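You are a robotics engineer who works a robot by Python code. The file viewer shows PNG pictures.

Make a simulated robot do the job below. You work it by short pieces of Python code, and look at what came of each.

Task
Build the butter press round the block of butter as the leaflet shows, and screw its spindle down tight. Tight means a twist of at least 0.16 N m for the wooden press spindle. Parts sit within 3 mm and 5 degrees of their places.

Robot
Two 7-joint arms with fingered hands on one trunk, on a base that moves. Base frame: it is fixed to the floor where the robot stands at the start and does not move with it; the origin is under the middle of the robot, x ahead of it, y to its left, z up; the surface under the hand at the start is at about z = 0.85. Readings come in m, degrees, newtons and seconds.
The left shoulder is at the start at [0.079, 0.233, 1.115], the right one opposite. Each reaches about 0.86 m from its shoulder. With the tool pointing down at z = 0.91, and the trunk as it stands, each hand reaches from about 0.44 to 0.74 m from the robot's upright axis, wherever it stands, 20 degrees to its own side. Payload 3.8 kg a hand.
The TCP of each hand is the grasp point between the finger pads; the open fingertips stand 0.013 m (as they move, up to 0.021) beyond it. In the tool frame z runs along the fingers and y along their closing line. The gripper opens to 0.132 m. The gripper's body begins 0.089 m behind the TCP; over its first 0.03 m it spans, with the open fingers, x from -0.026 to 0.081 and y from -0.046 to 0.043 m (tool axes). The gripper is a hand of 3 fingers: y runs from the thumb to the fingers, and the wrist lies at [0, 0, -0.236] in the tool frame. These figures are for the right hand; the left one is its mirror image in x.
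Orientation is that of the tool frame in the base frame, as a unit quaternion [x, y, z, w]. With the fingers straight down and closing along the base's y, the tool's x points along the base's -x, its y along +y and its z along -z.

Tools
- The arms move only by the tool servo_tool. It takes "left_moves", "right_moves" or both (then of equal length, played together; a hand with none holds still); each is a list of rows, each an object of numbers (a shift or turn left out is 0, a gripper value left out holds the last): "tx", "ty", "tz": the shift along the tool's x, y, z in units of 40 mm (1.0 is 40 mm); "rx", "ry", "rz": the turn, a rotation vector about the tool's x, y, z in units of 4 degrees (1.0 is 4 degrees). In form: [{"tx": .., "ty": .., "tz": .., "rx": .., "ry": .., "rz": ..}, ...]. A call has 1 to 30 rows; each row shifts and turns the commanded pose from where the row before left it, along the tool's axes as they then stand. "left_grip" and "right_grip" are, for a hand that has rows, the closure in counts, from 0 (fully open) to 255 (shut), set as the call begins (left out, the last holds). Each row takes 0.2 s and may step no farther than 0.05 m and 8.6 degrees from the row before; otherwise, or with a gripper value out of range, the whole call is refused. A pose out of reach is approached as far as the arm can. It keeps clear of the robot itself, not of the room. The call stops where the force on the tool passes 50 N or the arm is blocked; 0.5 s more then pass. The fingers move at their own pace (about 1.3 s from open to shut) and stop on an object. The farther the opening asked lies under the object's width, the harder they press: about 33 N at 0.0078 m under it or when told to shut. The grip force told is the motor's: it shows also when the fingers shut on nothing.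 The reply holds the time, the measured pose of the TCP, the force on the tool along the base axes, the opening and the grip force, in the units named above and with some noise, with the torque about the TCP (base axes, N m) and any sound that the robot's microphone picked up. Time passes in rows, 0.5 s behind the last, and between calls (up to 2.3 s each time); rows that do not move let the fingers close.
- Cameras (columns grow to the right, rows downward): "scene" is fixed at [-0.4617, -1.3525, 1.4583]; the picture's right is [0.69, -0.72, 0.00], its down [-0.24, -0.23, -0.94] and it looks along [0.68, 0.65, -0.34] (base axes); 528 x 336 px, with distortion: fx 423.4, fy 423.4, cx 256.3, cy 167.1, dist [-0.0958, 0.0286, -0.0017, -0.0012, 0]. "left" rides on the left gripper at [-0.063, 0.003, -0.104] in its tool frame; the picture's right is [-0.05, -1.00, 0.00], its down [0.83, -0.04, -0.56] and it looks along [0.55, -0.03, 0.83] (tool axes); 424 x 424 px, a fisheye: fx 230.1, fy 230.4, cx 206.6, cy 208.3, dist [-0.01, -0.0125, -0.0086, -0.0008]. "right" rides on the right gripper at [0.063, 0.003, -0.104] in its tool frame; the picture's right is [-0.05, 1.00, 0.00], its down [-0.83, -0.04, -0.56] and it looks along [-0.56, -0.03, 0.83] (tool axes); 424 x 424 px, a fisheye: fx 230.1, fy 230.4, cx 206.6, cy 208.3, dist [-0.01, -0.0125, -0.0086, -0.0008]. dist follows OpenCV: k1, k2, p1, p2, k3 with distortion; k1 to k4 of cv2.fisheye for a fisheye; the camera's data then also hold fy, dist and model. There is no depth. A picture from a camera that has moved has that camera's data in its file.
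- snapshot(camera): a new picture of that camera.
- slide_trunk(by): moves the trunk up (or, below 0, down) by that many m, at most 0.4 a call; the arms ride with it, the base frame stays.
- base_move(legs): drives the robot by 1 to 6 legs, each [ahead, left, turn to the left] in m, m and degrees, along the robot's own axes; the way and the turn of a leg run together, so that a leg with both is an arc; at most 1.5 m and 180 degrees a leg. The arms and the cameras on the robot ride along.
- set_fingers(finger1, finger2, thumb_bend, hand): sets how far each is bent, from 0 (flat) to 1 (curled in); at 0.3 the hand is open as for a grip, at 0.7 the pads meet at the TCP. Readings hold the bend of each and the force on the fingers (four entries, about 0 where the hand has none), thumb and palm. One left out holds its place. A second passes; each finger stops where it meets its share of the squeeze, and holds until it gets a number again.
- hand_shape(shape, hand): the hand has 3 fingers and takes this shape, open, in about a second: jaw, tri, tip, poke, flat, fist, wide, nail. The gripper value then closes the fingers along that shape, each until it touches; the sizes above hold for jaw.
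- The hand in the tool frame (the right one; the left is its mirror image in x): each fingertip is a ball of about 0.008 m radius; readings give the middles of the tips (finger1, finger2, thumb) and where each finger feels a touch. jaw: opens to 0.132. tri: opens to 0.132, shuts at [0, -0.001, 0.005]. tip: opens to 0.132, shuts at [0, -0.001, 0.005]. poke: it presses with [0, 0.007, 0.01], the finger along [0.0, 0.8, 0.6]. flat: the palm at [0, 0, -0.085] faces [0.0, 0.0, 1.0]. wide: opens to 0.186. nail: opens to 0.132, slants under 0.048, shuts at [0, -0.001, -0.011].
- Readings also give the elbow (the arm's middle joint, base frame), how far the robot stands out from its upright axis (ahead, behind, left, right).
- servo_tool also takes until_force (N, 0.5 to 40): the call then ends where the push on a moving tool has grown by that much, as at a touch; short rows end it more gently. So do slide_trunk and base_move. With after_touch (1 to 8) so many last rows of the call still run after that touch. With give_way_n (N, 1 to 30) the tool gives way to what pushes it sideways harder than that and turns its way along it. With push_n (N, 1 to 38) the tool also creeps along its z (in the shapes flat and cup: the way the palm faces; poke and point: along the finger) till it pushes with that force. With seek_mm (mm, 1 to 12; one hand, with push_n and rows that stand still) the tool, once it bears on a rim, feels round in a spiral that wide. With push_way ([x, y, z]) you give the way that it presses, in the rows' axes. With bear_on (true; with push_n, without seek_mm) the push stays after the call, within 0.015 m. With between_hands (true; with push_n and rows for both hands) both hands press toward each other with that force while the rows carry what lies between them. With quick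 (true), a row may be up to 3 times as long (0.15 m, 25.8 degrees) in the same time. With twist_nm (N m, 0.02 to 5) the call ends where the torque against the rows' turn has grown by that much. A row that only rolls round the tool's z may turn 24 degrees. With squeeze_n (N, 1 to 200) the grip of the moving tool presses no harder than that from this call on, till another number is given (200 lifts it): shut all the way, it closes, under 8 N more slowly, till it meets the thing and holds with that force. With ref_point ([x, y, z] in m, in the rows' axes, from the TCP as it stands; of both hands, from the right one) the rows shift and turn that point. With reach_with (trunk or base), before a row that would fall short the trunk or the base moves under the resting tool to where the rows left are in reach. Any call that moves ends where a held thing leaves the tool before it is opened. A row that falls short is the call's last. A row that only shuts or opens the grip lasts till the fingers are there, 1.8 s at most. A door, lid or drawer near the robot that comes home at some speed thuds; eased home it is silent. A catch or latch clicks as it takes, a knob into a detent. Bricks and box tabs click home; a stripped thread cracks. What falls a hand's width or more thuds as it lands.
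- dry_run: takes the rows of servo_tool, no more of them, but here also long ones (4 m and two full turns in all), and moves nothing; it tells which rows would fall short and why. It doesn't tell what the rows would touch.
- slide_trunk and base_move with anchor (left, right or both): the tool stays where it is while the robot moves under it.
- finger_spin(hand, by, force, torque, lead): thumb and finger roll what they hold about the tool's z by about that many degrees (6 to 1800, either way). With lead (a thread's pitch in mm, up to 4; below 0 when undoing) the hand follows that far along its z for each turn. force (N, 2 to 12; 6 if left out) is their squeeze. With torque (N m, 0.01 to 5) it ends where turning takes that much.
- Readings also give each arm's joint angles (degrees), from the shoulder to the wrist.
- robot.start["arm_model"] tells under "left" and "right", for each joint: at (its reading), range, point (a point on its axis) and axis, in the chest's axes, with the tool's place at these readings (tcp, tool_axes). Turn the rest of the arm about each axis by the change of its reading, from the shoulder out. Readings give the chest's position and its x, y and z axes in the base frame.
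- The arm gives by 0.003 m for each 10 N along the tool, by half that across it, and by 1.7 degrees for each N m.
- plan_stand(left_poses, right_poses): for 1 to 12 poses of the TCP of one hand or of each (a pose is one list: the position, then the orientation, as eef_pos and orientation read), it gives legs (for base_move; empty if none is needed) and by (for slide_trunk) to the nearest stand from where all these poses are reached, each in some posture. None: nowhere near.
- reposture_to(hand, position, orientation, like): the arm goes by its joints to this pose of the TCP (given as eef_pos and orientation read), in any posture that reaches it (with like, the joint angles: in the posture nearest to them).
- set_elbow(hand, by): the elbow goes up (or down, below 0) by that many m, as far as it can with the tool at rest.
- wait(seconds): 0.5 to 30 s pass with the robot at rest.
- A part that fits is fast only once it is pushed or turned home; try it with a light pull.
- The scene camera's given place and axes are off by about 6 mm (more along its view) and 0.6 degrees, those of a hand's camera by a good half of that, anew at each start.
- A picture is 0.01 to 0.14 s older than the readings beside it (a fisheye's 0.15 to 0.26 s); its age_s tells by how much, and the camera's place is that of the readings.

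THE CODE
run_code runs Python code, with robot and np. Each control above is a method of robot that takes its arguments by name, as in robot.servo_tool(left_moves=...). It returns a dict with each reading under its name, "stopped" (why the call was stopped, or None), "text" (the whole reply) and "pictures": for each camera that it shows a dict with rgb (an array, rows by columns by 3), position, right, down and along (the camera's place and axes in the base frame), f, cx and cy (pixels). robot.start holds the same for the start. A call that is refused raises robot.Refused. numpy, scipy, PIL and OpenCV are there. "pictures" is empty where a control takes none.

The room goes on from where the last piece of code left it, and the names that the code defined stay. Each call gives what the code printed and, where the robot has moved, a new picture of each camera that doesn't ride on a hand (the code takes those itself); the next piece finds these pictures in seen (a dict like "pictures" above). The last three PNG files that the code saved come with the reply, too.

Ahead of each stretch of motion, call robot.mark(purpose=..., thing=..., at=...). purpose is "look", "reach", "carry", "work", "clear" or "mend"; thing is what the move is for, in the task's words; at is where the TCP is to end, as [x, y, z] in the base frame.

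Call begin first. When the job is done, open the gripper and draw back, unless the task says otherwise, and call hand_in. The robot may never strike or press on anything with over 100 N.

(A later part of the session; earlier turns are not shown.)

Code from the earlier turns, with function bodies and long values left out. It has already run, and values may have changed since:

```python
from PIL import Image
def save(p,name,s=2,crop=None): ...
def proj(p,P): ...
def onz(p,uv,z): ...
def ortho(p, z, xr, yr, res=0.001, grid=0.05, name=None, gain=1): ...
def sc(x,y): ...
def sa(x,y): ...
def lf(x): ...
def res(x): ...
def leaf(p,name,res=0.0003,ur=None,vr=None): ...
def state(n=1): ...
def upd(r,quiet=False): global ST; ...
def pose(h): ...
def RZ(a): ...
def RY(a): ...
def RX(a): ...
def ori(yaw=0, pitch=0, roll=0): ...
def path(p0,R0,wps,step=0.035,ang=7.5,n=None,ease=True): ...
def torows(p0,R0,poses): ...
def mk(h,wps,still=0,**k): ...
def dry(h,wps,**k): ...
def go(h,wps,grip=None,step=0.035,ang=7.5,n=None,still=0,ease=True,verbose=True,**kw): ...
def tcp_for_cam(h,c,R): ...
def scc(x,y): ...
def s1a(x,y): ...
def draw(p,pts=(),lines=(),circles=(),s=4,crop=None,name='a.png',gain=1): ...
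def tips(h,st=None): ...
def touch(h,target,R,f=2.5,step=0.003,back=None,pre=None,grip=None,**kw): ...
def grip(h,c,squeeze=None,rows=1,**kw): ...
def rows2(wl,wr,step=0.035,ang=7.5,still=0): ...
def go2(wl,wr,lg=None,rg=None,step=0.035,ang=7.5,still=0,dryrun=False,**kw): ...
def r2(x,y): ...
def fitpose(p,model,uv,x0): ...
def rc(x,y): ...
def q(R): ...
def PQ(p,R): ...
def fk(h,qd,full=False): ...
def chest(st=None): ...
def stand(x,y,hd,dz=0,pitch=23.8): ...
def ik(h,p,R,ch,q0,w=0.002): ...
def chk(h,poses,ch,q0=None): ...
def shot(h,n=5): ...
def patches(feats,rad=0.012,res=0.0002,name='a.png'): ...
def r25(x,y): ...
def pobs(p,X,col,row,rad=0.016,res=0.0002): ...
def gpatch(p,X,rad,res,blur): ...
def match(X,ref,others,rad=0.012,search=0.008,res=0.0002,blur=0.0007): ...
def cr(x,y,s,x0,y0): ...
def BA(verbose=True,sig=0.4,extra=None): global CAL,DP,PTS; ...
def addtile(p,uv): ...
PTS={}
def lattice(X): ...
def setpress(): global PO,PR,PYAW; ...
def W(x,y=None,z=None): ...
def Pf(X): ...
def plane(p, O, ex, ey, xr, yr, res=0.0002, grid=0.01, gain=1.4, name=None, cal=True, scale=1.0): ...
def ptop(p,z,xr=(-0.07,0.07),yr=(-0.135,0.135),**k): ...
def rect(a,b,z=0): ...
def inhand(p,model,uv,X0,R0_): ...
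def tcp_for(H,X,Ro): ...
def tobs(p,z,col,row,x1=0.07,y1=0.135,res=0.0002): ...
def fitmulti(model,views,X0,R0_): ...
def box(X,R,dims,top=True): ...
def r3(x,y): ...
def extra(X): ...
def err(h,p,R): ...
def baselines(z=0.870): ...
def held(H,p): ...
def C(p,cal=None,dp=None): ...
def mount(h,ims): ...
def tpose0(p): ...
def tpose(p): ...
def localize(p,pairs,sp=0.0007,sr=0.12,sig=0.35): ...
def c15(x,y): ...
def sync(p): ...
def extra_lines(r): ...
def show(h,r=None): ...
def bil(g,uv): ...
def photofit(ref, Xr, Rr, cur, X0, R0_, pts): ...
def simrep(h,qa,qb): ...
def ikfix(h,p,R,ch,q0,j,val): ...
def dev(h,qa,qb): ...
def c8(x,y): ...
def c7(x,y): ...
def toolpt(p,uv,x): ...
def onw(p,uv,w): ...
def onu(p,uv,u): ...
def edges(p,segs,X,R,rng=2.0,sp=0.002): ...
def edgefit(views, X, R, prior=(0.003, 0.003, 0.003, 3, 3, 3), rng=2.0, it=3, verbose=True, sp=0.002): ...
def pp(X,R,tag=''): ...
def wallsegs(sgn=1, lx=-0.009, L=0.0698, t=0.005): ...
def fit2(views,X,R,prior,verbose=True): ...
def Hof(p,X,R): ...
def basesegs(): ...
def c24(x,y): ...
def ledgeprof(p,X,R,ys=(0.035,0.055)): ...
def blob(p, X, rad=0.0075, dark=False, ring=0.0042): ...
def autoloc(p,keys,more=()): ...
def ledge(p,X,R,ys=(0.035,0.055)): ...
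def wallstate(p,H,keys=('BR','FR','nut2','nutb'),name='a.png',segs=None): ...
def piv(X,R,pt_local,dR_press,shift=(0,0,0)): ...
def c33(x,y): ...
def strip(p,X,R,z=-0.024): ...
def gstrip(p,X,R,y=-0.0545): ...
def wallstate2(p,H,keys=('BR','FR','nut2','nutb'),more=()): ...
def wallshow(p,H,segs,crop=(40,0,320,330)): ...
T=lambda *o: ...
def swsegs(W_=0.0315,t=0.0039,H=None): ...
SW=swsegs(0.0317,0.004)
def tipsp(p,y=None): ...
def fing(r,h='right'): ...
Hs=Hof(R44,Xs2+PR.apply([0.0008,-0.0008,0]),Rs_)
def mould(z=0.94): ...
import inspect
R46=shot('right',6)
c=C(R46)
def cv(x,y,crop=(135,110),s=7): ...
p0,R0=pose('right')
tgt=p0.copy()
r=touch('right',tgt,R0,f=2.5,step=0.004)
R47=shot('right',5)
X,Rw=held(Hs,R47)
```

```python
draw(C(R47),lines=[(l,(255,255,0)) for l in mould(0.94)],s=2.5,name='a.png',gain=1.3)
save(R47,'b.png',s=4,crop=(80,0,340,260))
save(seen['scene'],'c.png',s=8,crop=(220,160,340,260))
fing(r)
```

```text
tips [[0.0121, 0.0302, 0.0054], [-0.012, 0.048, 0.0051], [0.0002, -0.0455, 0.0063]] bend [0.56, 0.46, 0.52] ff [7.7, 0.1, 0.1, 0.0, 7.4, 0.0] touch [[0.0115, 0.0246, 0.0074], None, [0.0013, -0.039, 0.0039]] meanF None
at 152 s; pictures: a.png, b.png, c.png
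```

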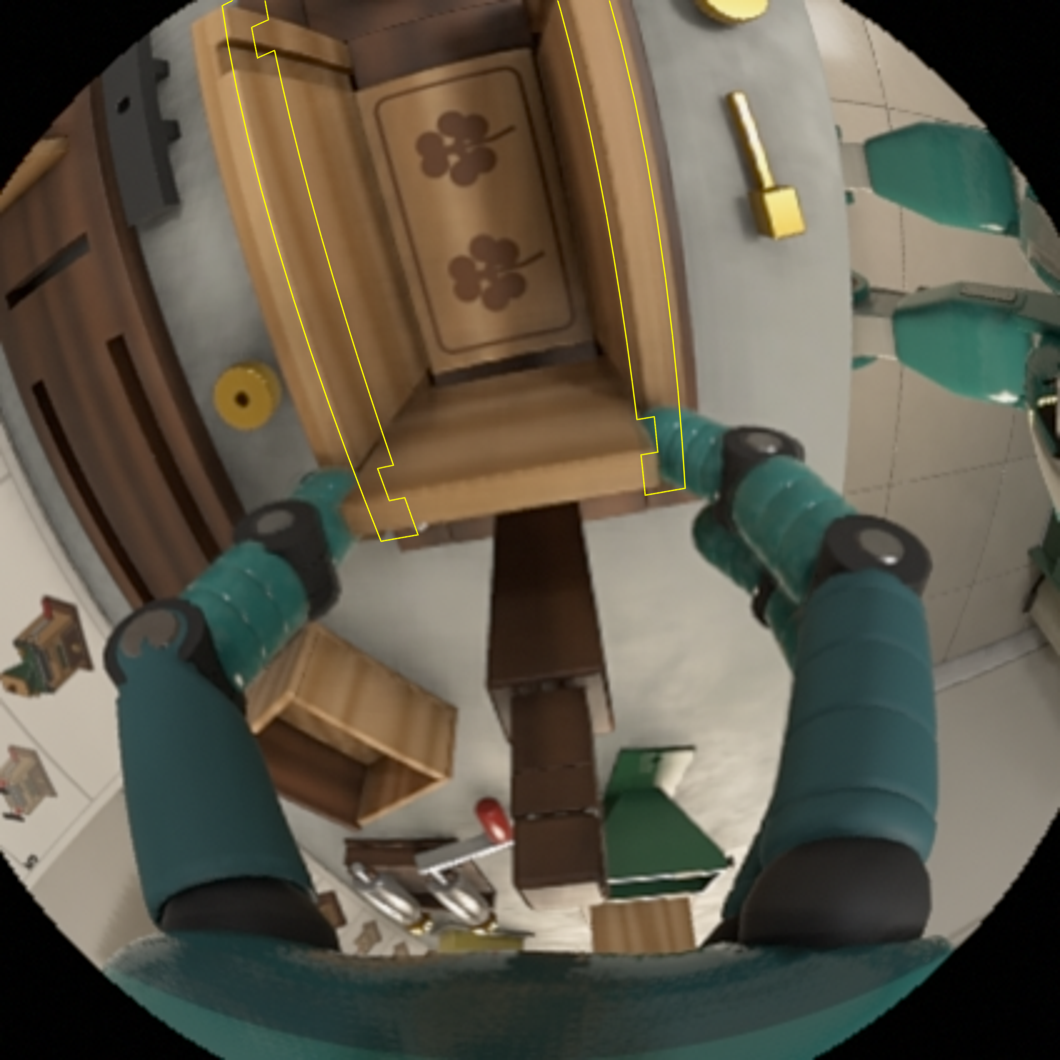

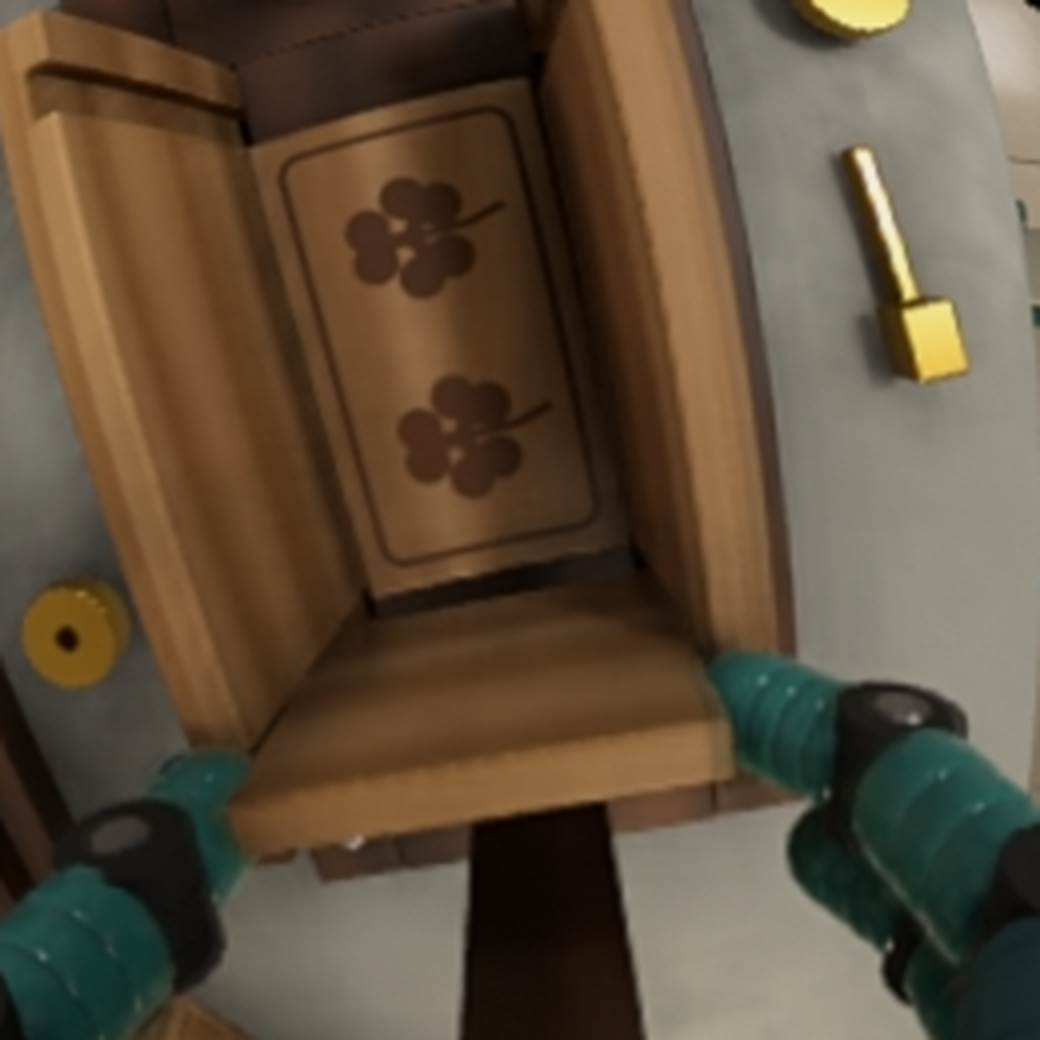

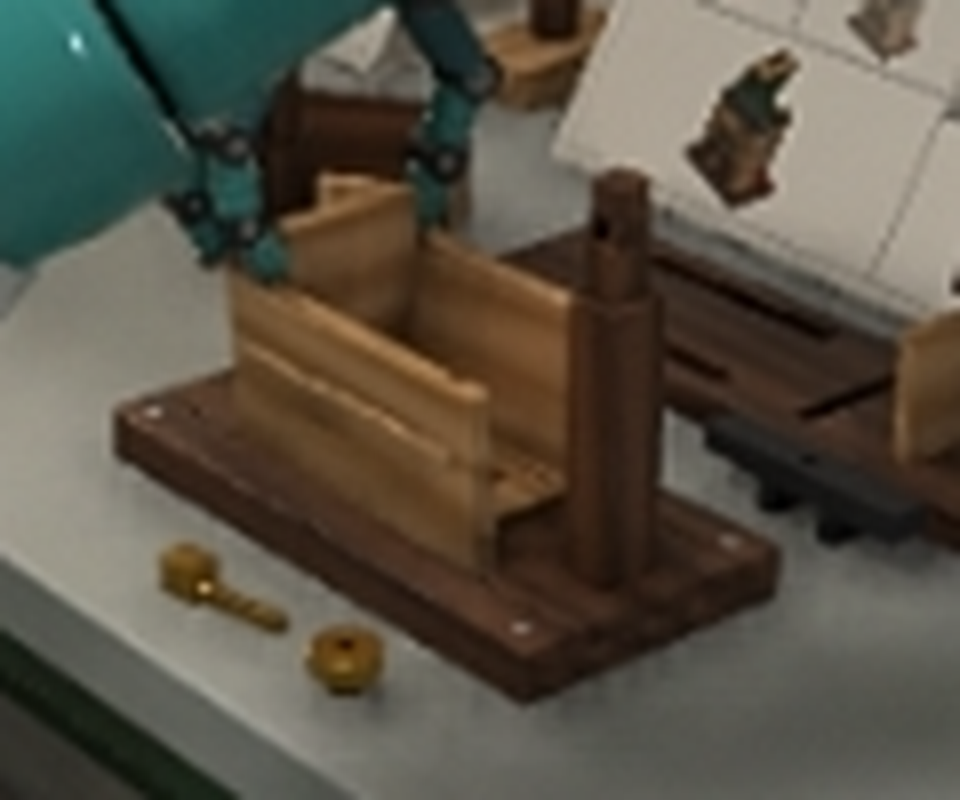

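```python
R48=shot('right',12); R48['name']='R48'
def enh(p,crop,s,name,lo=1,hi=99.5,g=1.0):
    a=np.asarray(p['rgb'],float)[crop[1]:crop[3],crop[0]:crop[2]]
    l,h=np.percentile(a,lo),np.percentile(a,hi); a=np.clip((a-l)/(h-l),0,1)**g*255
    Image.fromarray(a.astype(np.uint8)).resize((a.shape[1]*s,a.shape[0]*s),Image.BICUBIC).save(name)
enh(R48,(125,130,205,220),11,'a.png',g=0.7); enh(R48,(205,120,285,210),11,'b.png',g=0.7)
for k in ['nut2','bar','FL','BL','nutb']:
    print(k,np.round(proj(C(R48),PTS[k]),1))
autoloc(R48,['nut2','bar'])
print(Pf(tpose(R48)[0]), Pf(tpose(R46)[0]))
```

```text
nut2 [ 96.9 159.7]
bar [49.3 41.7]
FL [269.3 189.8]
BL [167.  207.8]
nutb [293.8  -4.3]
localize [0.24 0.2  0.08] [-0.01  0.03 -0.01] res [ 0.1  0.1 -0.1 -0. ]
[0.0002 0.058  0.9576] [-0.0004  0.0591  1.0155]
at 152 s; pictures: a.png, b.png
```

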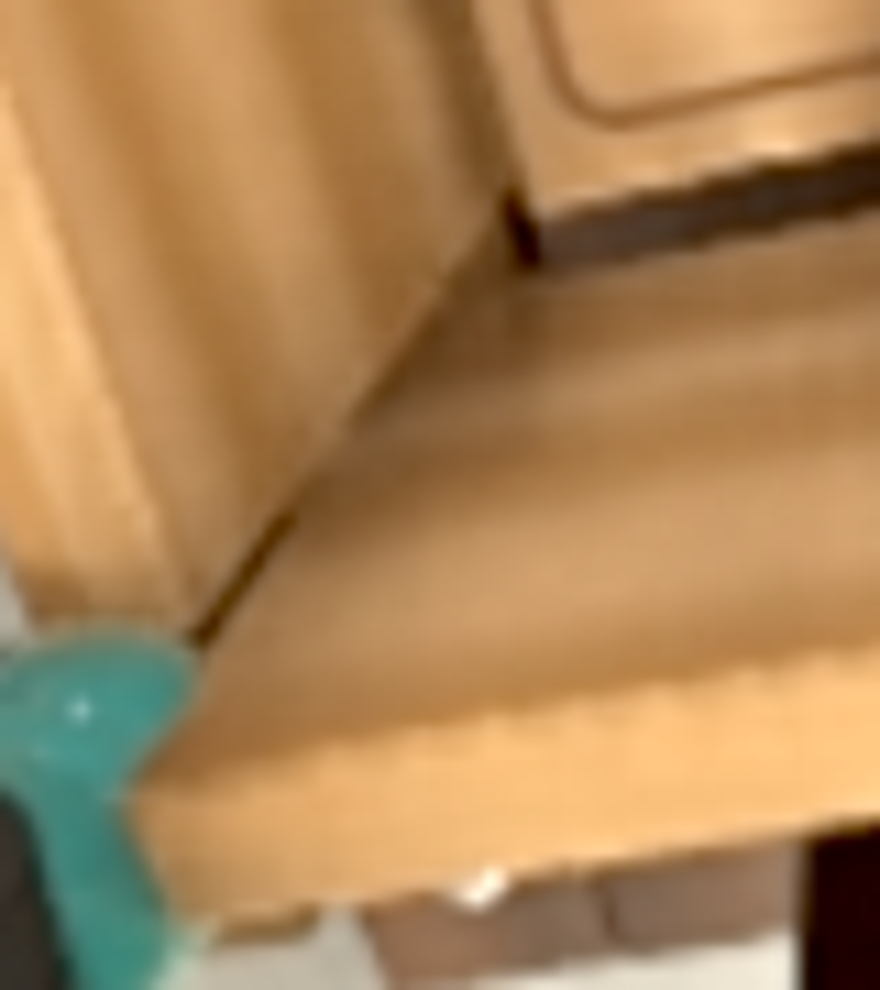

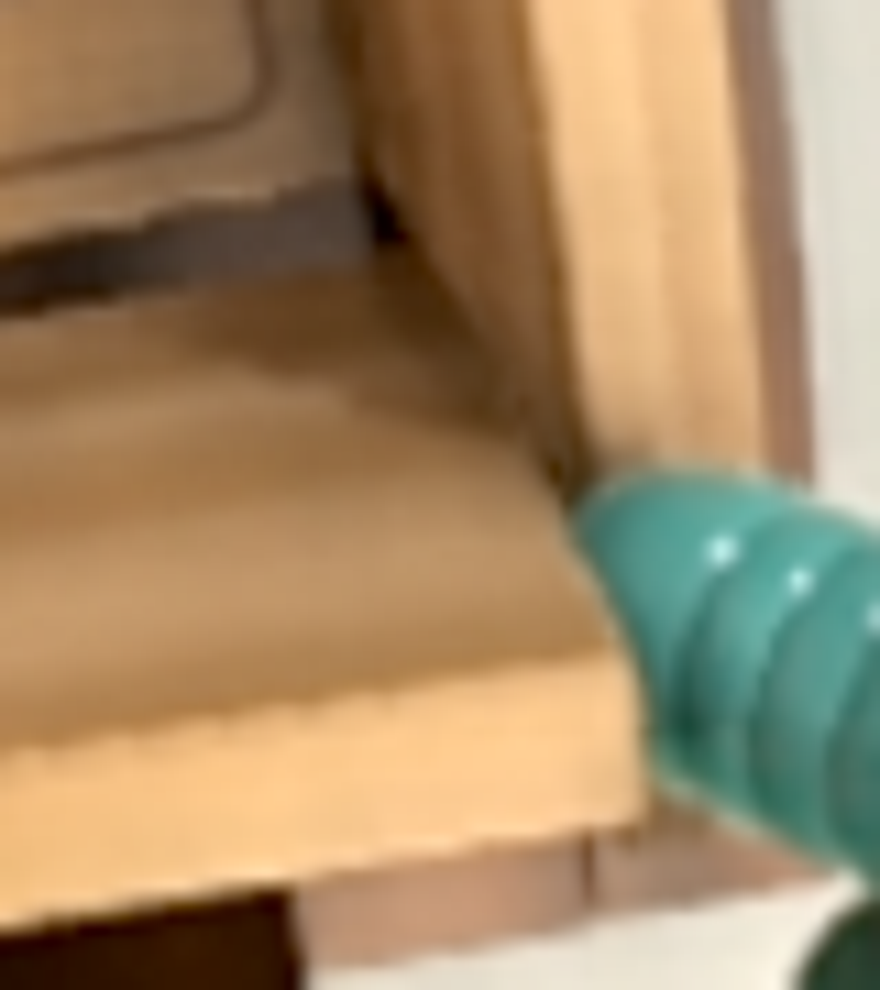

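```python
c=C(R48)
for z in (0.9603,0.961):
    P=[Pf(onz(c,u,z)) for u in [cr(120,800,11,125,130),cr(175,922,11,125,130),cr(630,648,11,205,120),cr(645,822,11,205,120)]]; print(z,np.round(np.array(P)*1e3,1).tolist())
for z in (0.889,0.891,0.893):
    P=[Pf(onz(c,u,z)) for u in [cr(540,275,11,125,130),cr(870,212,11,125,130),cr(10,320,11,205,120),cr(360,268,11,205,120)]]; print(z,np.round(np.array(P)*1e3,1).tolist())
print('plate edge',[np.round(Pf(onz(c,u,0.876))*1e3,1).tolist() for u in [cr(535,220,11,125,130),cr(870,145,11,125,130),cr(355,175,11,205,120)]])
print('back wall top inner',[np.round(Pf(onz(c,u,0.94))*1e3,1).tolist() for u in [cr(0,90,11,125,130),cr(185,610,11,125,130),cr(58,115,4,80,0)]])
print('front wall top',[np.round(Pf(onz(c,u,0.94))*1e3,1).tolist() for u in [cr(525,0,11,205,120),cr(585,440,11,205,120),cr(725,0,11,205,120),cr(762,440,11,205,120)]])
print('tips',[np.round(Pf(t)*1e3,1) for t in tips('right')] if False else '')
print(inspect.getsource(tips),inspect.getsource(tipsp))
```

```text
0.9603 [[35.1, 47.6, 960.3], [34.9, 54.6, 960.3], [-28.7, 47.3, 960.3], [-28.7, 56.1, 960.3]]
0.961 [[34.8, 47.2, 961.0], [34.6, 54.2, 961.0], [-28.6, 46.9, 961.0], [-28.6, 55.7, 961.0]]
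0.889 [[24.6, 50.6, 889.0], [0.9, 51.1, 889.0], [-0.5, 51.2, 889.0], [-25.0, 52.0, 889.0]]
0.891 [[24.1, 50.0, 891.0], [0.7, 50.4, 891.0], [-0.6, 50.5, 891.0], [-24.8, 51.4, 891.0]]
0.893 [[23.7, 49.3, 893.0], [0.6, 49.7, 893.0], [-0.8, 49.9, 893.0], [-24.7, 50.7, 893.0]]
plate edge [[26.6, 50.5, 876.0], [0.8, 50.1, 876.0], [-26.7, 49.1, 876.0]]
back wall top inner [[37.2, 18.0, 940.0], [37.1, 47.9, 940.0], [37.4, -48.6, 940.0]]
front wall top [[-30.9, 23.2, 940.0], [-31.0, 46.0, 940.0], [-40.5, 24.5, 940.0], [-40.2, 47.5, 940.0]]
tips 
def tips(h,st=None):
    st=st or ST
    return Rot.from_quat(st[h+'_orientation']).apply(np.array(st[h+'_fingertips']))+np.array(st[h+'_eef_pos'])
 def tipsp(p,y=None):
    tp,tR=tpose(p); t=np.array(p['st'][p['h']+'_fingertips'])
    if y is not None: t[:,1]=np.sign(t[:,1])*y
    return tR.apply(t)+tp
at 152 s; pictures: none, as the robot has not moved
```

```python
segs=SW+[((-0.02,-0.004,-0.070),(0.02,-0.004,-0.070))]
X,Rw=held(Hs,R48); X=X+PR.apply([0.0035,-0.001,0])
X2,R2=edgefit([(R48,segs)],X,Rw,prior=(0.003,0.003,0.001,3,1,3),rng=2.5); pp(X2,R2,'now')
X,Rw=held(Hs,R46)
segs1=segs+[((0.0317,-0.004,-0.02),(0.0317,-0.004,-0.05)),((-0.0317,-0.004,-0.02),(-0.0317,-0.004,-0.065))]
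X1,R1=edgefit([(R46,segs1)],X,Rw,prior=(0.003,0.003,0.002,3,3,3),rng=2.5); pp(X1,R1,'before')
print(Hof(R46,X1,R1)[0],Hof(R48,X2,R2)[0])
pp(X2+R2.apply([0,0,-0.07]),R2,'bottom now'); pp(X1+R1.apply([0,0,-0.07]),R1,'bottom before')
draw(C(R48),lines=[(l,(0,255,255)) for l in box(X2,R2,(0.0634,0.008,0.070))],s=6,crop=(125,90,295,240),name='a.png',gain=1.5)
print(R46['st']['right_fingertips'],R48['st']['right_fingertips'])
```

```text
edge res {0: (24, 0.25), 1: (25, -0.2), 2: (3, 0.24), 3: (3, -0.14), 4: (21, -0.04)}
now press mm [  3.64  50.01 962.83] deg [-0.93  4.91  2.25]
  edge res {0: (25, 0.1), 1: (25, -0.09), 2: (3, -0.45), 3: (3, 0.07), 4: (21, -0.07), 5: (16, -0.14), 6: (22, 0.22)}
before press mm [  -1.71   52.87 1020.13] deg [ 1.51 -0.99  0.29]
[ 0.0064  0.0003 -0.0046] [ 0.0074 -0.0046 -0.0052]
bottom now press mm [ -2.3   48.64 893.1 ] deg [-0.93  4.91  2.25]
bottom before press mm [ -0.51  54.71 950.16] deg [ 1.51 -0.99  0.29]
[[0.0124, 0.0369, 0.0069], [-0.012, 0.048, 0.0051], [0.0001, -0.037, 0.0034]] [[0.0121, 0.0302, 0.0054], [-0.012, 0.048, 0.0051], [0.0002, -0.0455, 0.0063]]
at 152 s; pictures: a.png
```

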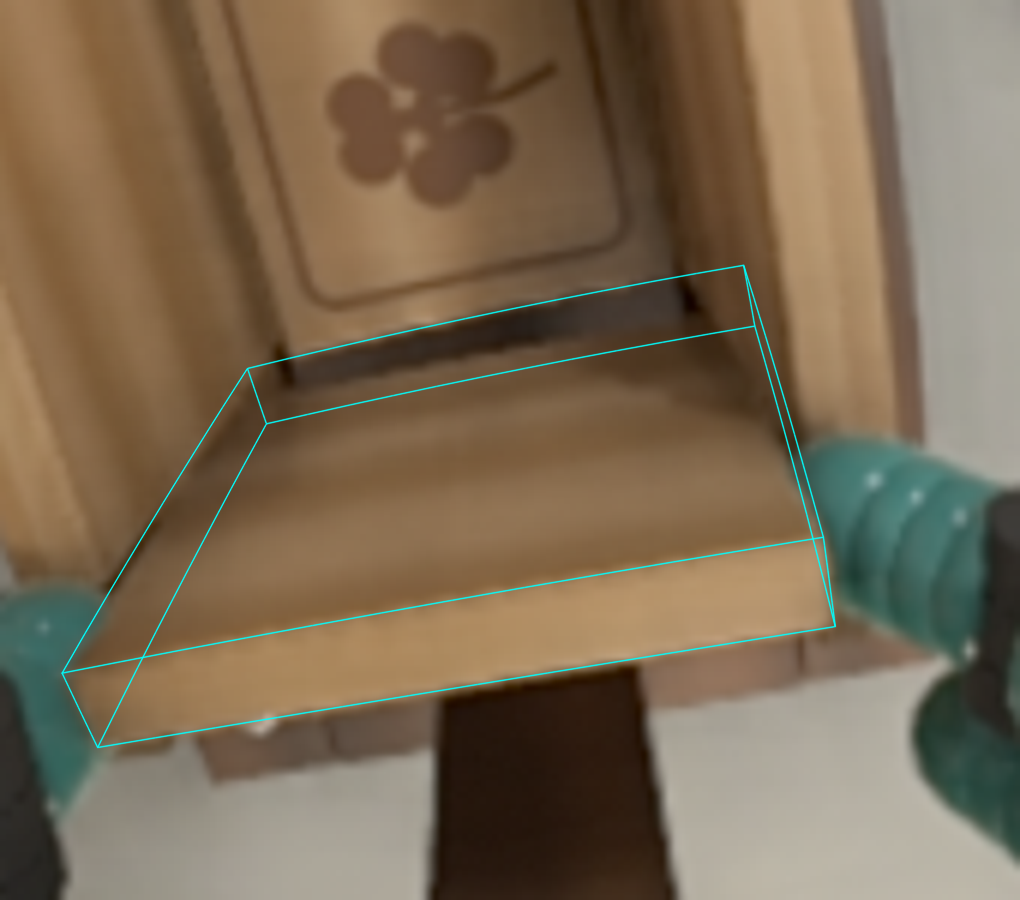

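```python
sync(R48)
p0,R0=pose('right')
tgt=p0+PR.apply([-0.0033,0.0035,0.001])
robot.mark(purpose='carry',thing='short wall',at=[float(v) for v in tgt])
r=go('right',[(p0+PR.apply([0,0.003,0.001]),R0),(tgt,R0)],n=3,still=3,ease=False)
fing(r)
R49=shot('right',8); R49['name']='R49'
autoloc(R49,['nut2','bar'])
draw(C(R49),lines=[(l,(255,255,0)) for l in mould(0.94)],s=4,crop=(60,0,320,260),name='a.png',gain=1.3)
enh(R49,(125,120,285,230),6,'b.png',g=0.7)
print(Pf(tpose(R49)[0]))
```

```text
right t 153.0 stop None p [ 0.4088 -0.529   0.9588] q [-0.5949  0.8038 -0.002  -0.002 ] F [1.0, 0.3, -0.3] M [0.02, 0.03, 0.01] open 0.06 gf 13.4 J [140.0, 58.7, -101.5, 114.3, -65.4, 73.0, 93.5]
  tips [[0.0123, 0.0358, 0.0075], [-0.012, 0.048, 0.0051], [-0.0001, -0.0374, 0.0035]] bend [0.53, 0.46, 0.53] ff [12.5, 0.0, 0.0, 0.0, 12.7, 0.0] touch [[0.0112, 0.0302, 0.0071], None, [0.0009, -0.032, 0.0049]] meanF [0.07, -0.17, -0.27]
localize [0.29 0.42 0.51] [-0.04  0.07 -0.04] res [ 0.2  0.  -0.1  0.1]
[-0.0027  0.0616  0.9592]
at 153 s; pictures: scene, a.png, b.png
```

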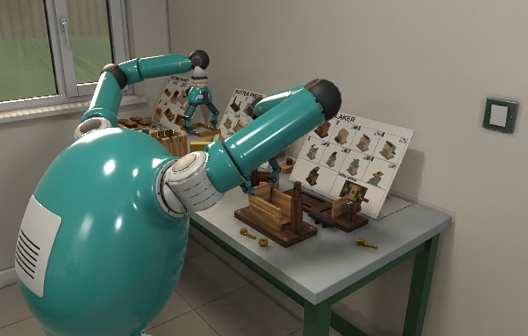

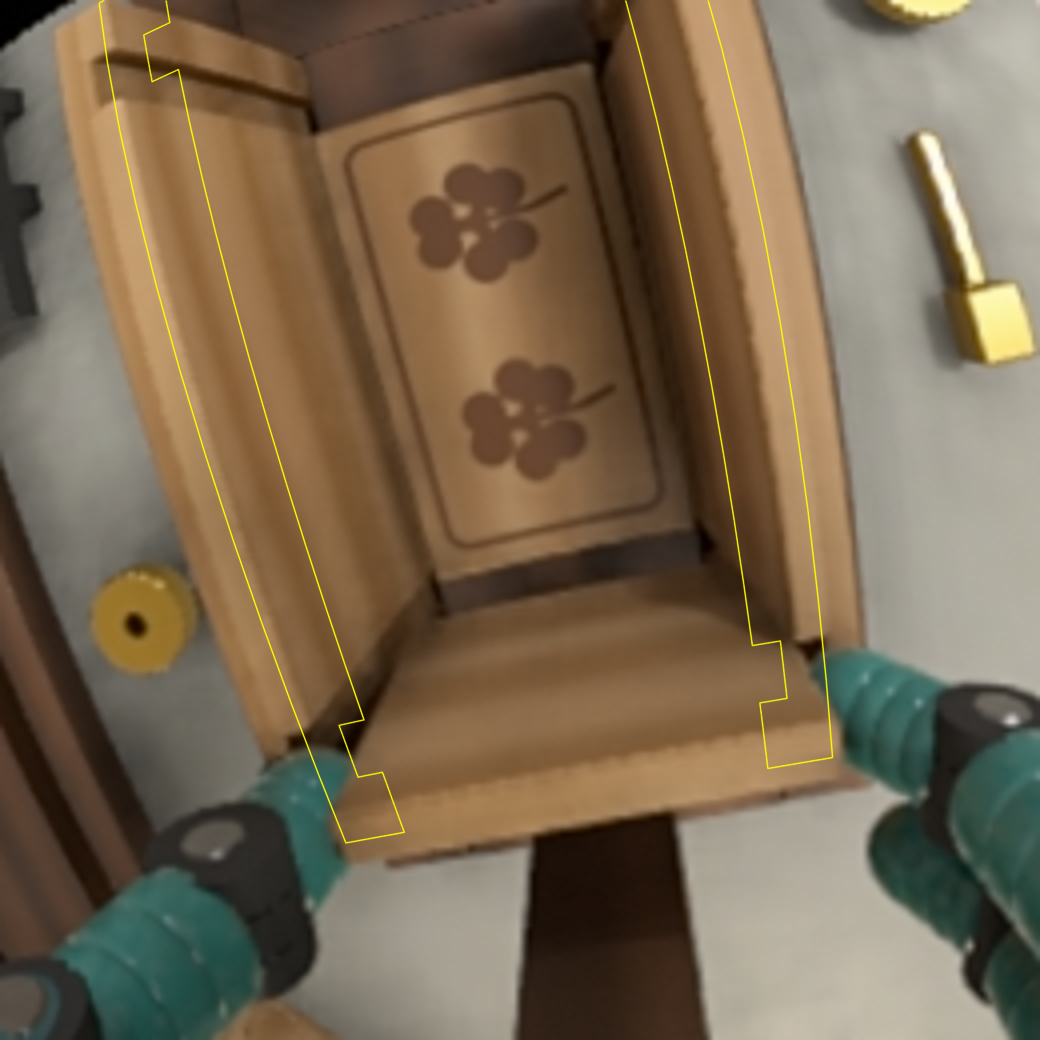

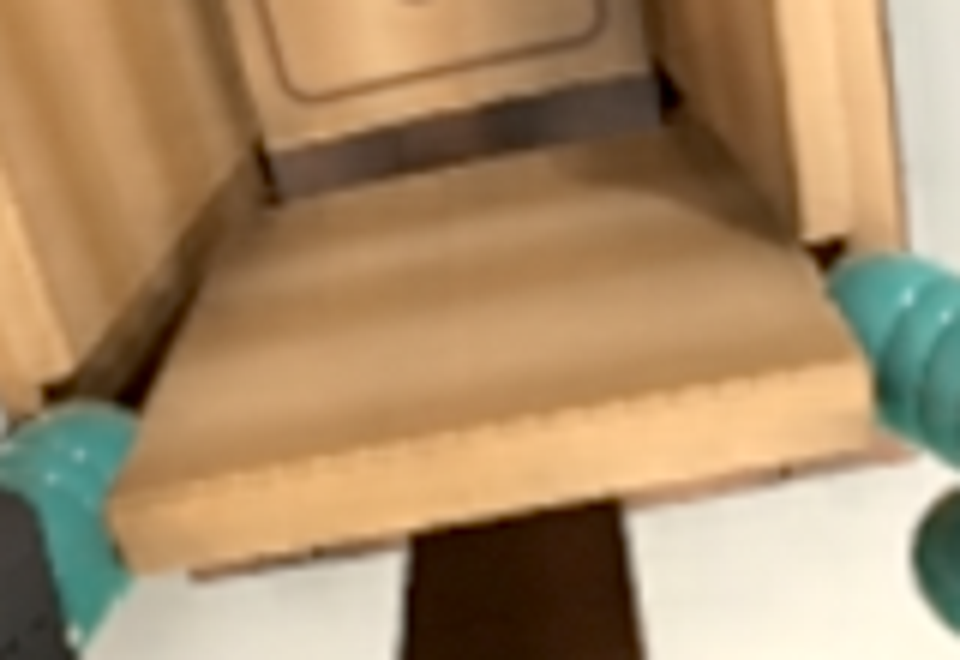

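```python
c=C(R49)
f=lambda x,y: cr(x,y,6,125,120)
X,Rw=held(Hs,R49); pp(X,Rw,'by Hs')
X2,R2=edgefit([(R49,SW)],X,Rw,prior=(0.003,0.003,0.001,1,1,3),rng=2.5); pp(X2,R2,'top fit')
for z in (0.889,0.891,0.893):
    P=[Pf(onz(c,f(*u),z)) for u in [(230,215),(290,200),(470,160),(655,128)]]; print(z,np.round(np.array(P)*1e3,1).tolist())
print('plate edge',[np.round(Pf(onz(c,f(*u),0.876))*1e3,1).tolist() for u in [(275,155),(470,108),(650,75)]])
print('back top groove',[np.round(Pf(onz(c,f(*u),0.9405))*1e3,1).tolist() for u in [(45,385),(75,378)]])
print('front top groove',[np.round(Pf(onz(c,f(*u),0.9405))*1e3,1).tolist() for u in [(803,243),(847,236)]])
draw(c,lines=[(l,(0,255,255)) for l in box(X2,R2,(0.0634,0.008,0.070))]+[(W(np.array([[0.03,0.0505,0.876],[-0.03,0.0505,0.876]])),(255,255,0))],s=6,crop=(125,120,285,230),name='a.png',gain=1.5)
```

```text
by Hs press mm [ -3.69  56.24 961.88] deg [ 0.09 -0.07  0.14]
  edge res {0: (25, 0.06), 1: (25, -0.1), 2: (3, 0.08), 3: (2, 0.0)}
top fit press mm [ -3.3   55.26 963.49] deg [ 1.31 -0.09  0.3 ]
0.889 [[30.7, 53.7, 889.0], [22.4, 53.5, 889.0], [-1.6, 53.1, 889.0], [-25.5, 53.4, 889.0]]
0.891 [[30.2, 53.0, 891.0], [22.0, 52.8, 891.0], [-1.7, 52.5, 891.0], [-25.4, 52.7, 891.0]]
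0.893 [[29.6, 52.4, 893.0], [21.5, 52.2, 893.0], [-1.9, 51.9, 893.0], [-25.3, 52.1, 893.0]]
plate edge [[25.6, 50.6, 876.0], [-2.1, 49.9, 876.0], [-26.8, 49.9, 876.0]]
back top groove [[40.2, 49.9, 940.5], [36.8, 49.9, 940.5]]
front top groove [[-34.4, 50.3, 940.5], [-38.6, 50.3, 940.5]]
at 153 s; pictures: a.png
```

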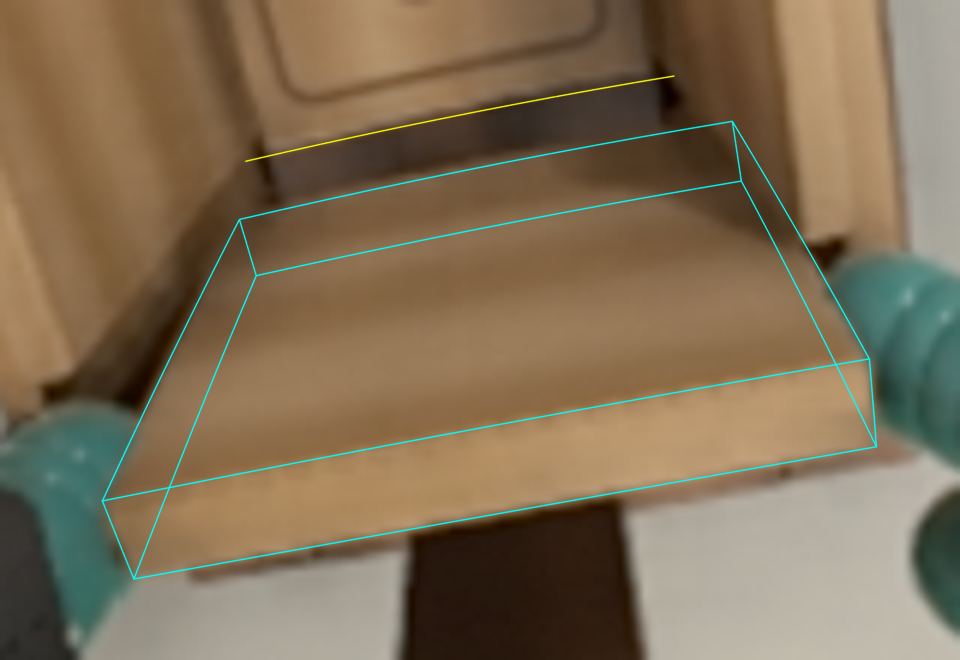

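```python
sync(R49)
p0,R0=pose('right')
tgt=p0+PR.apply([0.0037,-0.0007,-0.0008])
robot.mark(purpose='carry',thing='short wall',at=[float(v) for v in tgt])
r=go('right',[(tgt,R0)],n=3,still=3,ease=False)
fing(r)
R50=shot('right',8); R50['name']='R50'
autoloc(R50,['nut2','bar'])
X,Rw=held(Hs,R50); pp(X,Rw,'by Hs')
X2,R2=edgefit([(R50,SW)],X,Rw,prior=(0.003,0.003,0.001,1,1,3),rng=2.5); pp(X2,R2,'top fit')
draw(C(R50),lines=[(l,(255,255,0)) for l in mould(0.94)],s=4,crop=(60,0,320,260),name='a.png',gain=1.3)
enh(R50,(125,120,285,230),6,'b.png',g=0.7)
print(Pf(tpose(R50)[0]))
```

```text
right t 154.3 stop None p [ 0.4121 -0.5293  0.9584] q [-0.5949  0.8038 -0.001  -0.002 ] F [0.3, -0.5, 0.5] M [-0.05, 0.0, 0.02] open 0.06 gf 10.9 J [139.7, 58.6, -101.5, 113.7, -65.5, 73.1, 92.9]
  tips [[0.0115, 0.0338, 0.0071], [-0.012, 0.048, 0.0051], [0.0005, -0.0395, 0.0042]] bend [0.54, 0.46, 0.51] ff [11.7, 0.0, 0.1, 0.0, 11.7, 0.0] touch [[0.0117, 0.0283, 0.0066], None, [0.0009, -0.0341, 0.0043]] meanF [-0.26, 0.08, 0.08]
localize [ 1.37 -0.04  0.25] [-0.    0.11  0.04] res [ 0.2  0.1 -0.  -0.1]
by Hs press mm [  0.27  56.57 960.83] deg [0.03 0.17 0.03]
  edge res {0: (25, 0.1), 1: (25, -0.11), 3: (2, -0.02)}
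top fit press mm [  1.26  55.42 961.96] deg [ 1.17  0.27 -0.23]
[0.0013 0.0619 0.9581]
at 154 s; pictures: scene, a.png, b.png
```

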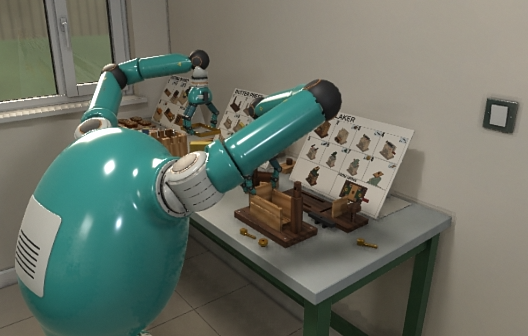

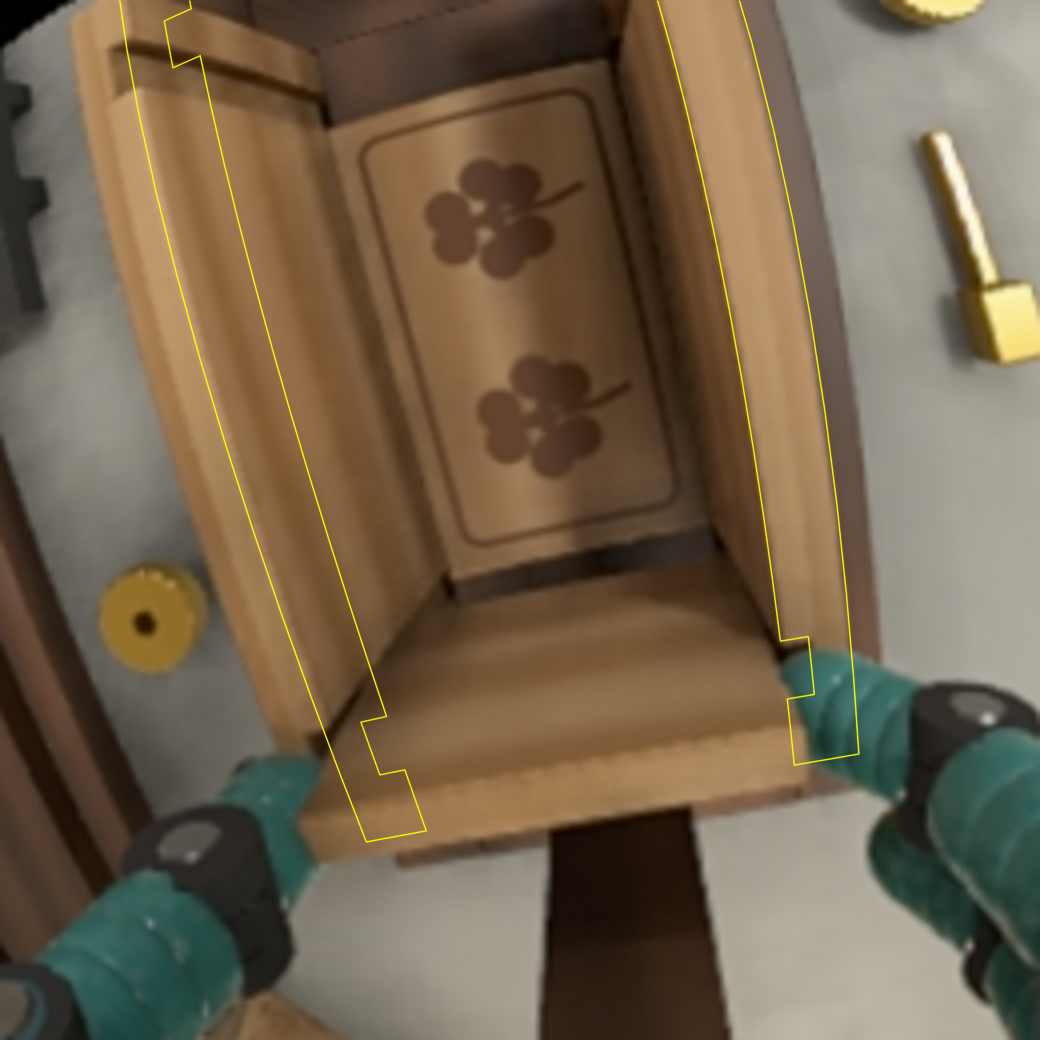

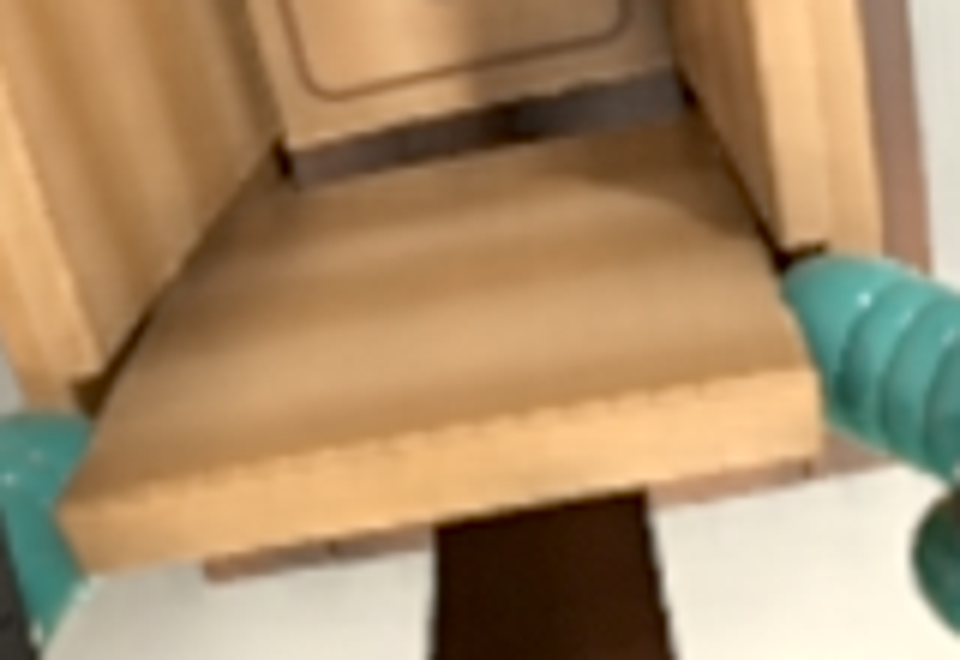

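```python
p0,R0=pose('right')
robot.mark(purpose='clear',thing='short wall',at=[float(v) for v in p0])
r=upd(robot.set_fingers(finger1=0.49,thumb_bend=0.485,hand='right')); show('right',r); fing(r)
R51=shot('right',8); R51['name']='R51'
autoloc(R51,['nut2','bar'])
draw(C(R51),lines=[(l,(255,255,0)) for l in mould(0.94)],s=4,crop=(60,0,320,260),name='a.png',gain=1.3)
enh(R51,(125,120,285,230),6,'b.png',g=0.7)
```

```text
right t 155.7 stop None p [ 0.4119 -0.5292  0.9586] q [-0.5949  0.8038 -0.001  -0.002 ] F [0.5, -0.7, -0.3] M [0.0, 0.02, -0.05] open 0.0752 gf 0.1 J [139.7, 58.6, -101.5, 113.7, -65.5, 73.1, 93.0]
  tips [[0.0124, 0.0432, 0.0044], [-0.012, 0.048, 0.0051], [-0.0002, -0.0454, 0.004]] bend [0.49, 0.46, 0.47] ff [0.0, 0.0, 0.1, 0.0, 0.1, 0.0] touch None meanF [-0.24, -0.18, -0.13]
localize [ 1.12 -0.11  0.31] [-0.    0.11  0.04] res [ 0.2  0.   0.  -0.1]
at 156 s; pictures: scene, a.png, b.png
```

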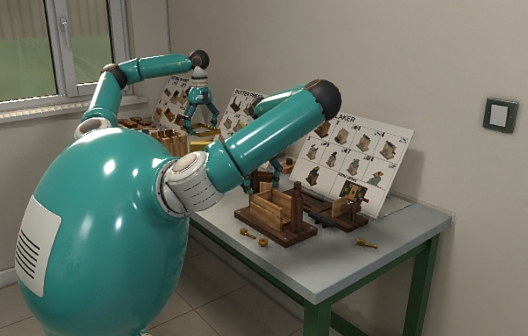

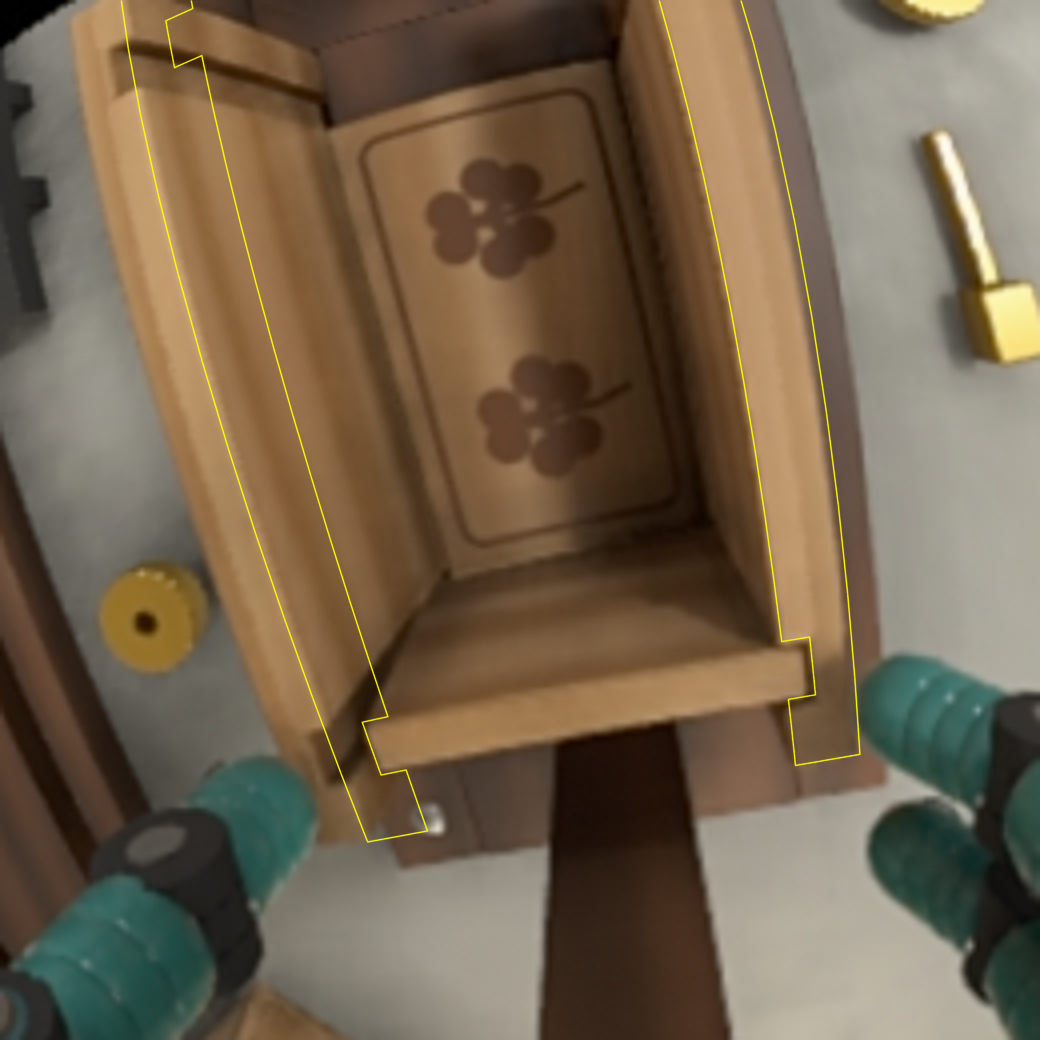

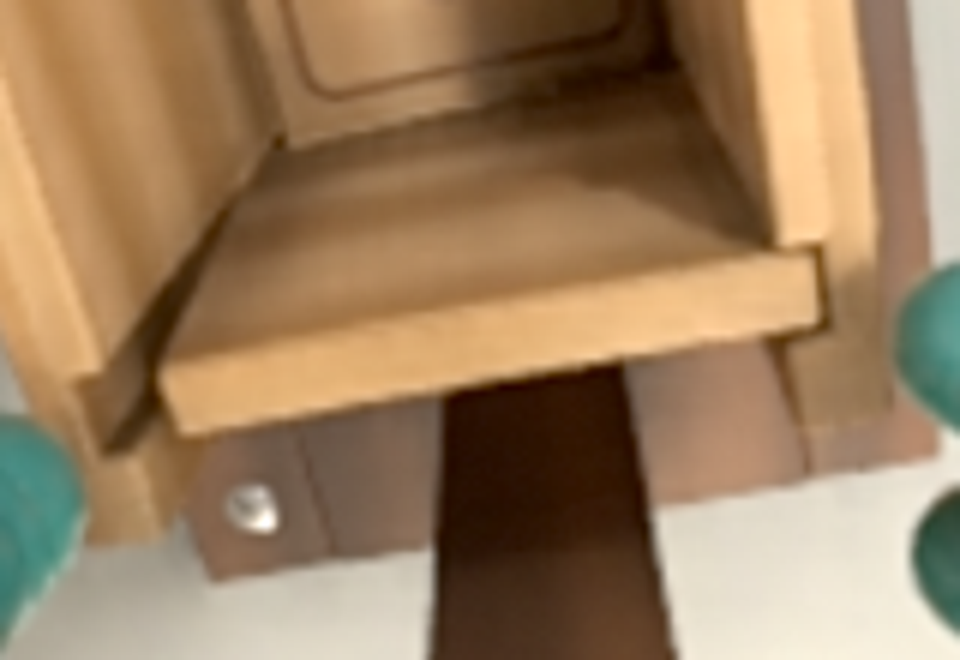

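```python
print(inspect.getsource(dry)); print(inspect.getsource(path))
p0,R0=pose('right')
RB=PR*ori(261.15)
XB=W(0.1848,-0.0947,0.918)
tB=XB+np.array([0,0,-0.004])-RB.apply([0.006,-0.0005,0])
wps=[(W(0.0,0.045,1.00),PR*ori(85)),(W(0.02,0.01,1.045),PR*ori(110)),(W(0.09,-0.04,1.05),PR*ori(180)),(W(0.16,-0.085,1.01),PR*ori(245)),(tB+[0,0,0.045],RB)]
dry('right',wps+[(tB,RB)])
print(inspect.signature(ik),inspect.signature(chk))
```

```text
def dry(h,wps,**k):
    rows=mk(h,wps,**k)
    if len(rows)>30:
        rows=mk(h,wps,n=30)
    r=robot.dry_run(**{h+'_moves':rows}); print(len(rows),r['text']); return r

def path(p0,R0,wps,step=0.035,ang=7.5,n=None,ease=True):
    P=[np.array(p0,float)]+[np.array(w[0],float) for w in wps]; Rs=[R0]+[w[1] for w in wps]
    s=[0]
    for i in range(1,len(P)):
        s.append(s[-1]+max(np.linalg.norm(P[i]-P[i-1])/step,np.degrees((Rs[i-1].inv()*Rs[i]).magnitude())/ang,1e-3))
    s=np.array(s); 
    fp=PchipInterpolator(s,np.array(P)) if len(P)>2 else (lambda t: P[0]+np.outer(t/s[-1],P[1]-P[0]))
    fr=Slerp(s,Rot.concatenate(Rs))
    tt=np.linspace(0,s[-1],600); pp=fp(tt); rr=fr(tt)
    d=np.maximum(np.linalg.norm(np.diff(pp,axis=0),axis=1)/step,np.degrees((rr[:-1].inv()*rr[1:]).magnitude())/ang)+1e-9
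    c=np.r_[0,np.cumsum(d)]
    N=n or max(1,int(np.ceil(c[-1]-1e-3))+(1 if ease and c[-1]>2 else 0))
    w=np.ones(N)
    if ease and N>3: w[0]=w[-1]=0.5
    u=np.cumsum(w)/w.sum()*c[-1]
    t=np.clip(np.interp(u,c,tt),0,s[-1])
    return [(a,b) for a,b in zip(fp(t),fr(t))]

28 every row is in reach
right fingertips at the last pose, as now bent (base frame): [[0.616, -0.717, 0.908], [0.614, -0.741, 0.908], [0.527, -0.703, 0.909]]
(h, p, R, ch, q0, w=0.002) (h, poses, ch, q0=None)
at 156 s; pictures: scene
```

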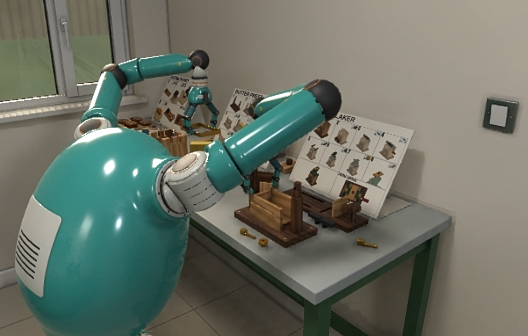

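```python
robot.mark(purpose='reach',thing='short wall',at=[float(v) for v in tB])
r=go('right',wps,grip=85,still=3)
fing(r)
R52=shot('right',6); R52['name']='R52'
RwB=PR
draw(C(R52),lines=[(l,(0,255,255)) for l in box(XB,RwB,(0.0634,0.008,0.068))],s=2.5,name='a.png',gain=1.3)
draw(C(R52),lines=[(l,(0,255,255)) for l in box(XB,RwB,(0.0634,0.008,0.068))],s=6,crop=(125,90,295,240),name='b.png',gain=1.3)
```

```text
right t 161.6 stop None p [ 0.5729 -0.7166  0.9591] q [0.8025 0.5966 0.     0.    ] F [0.4, 0.3, -0.3] M [0.0, 0.0, 0.0] open 0.0834 gf 0.0 J [115.2, 67.6, -81.9, 78.4, -77.5, 91.0, -127.3]
  tips [[0.0121, 0.0519, 0.0049], [-0.0114, 0.0505, 0.0048], [0.0002, -0.0533, 0.0041]] bend [0.44, 0.44, 0.45] ff [0.1, 0.0, 0.0, 0.0, 0.0, 0.0] touch None meanF [0.33, -0.04, 0.1]
at 162 s; pictures: scene, a.png, b.png
```

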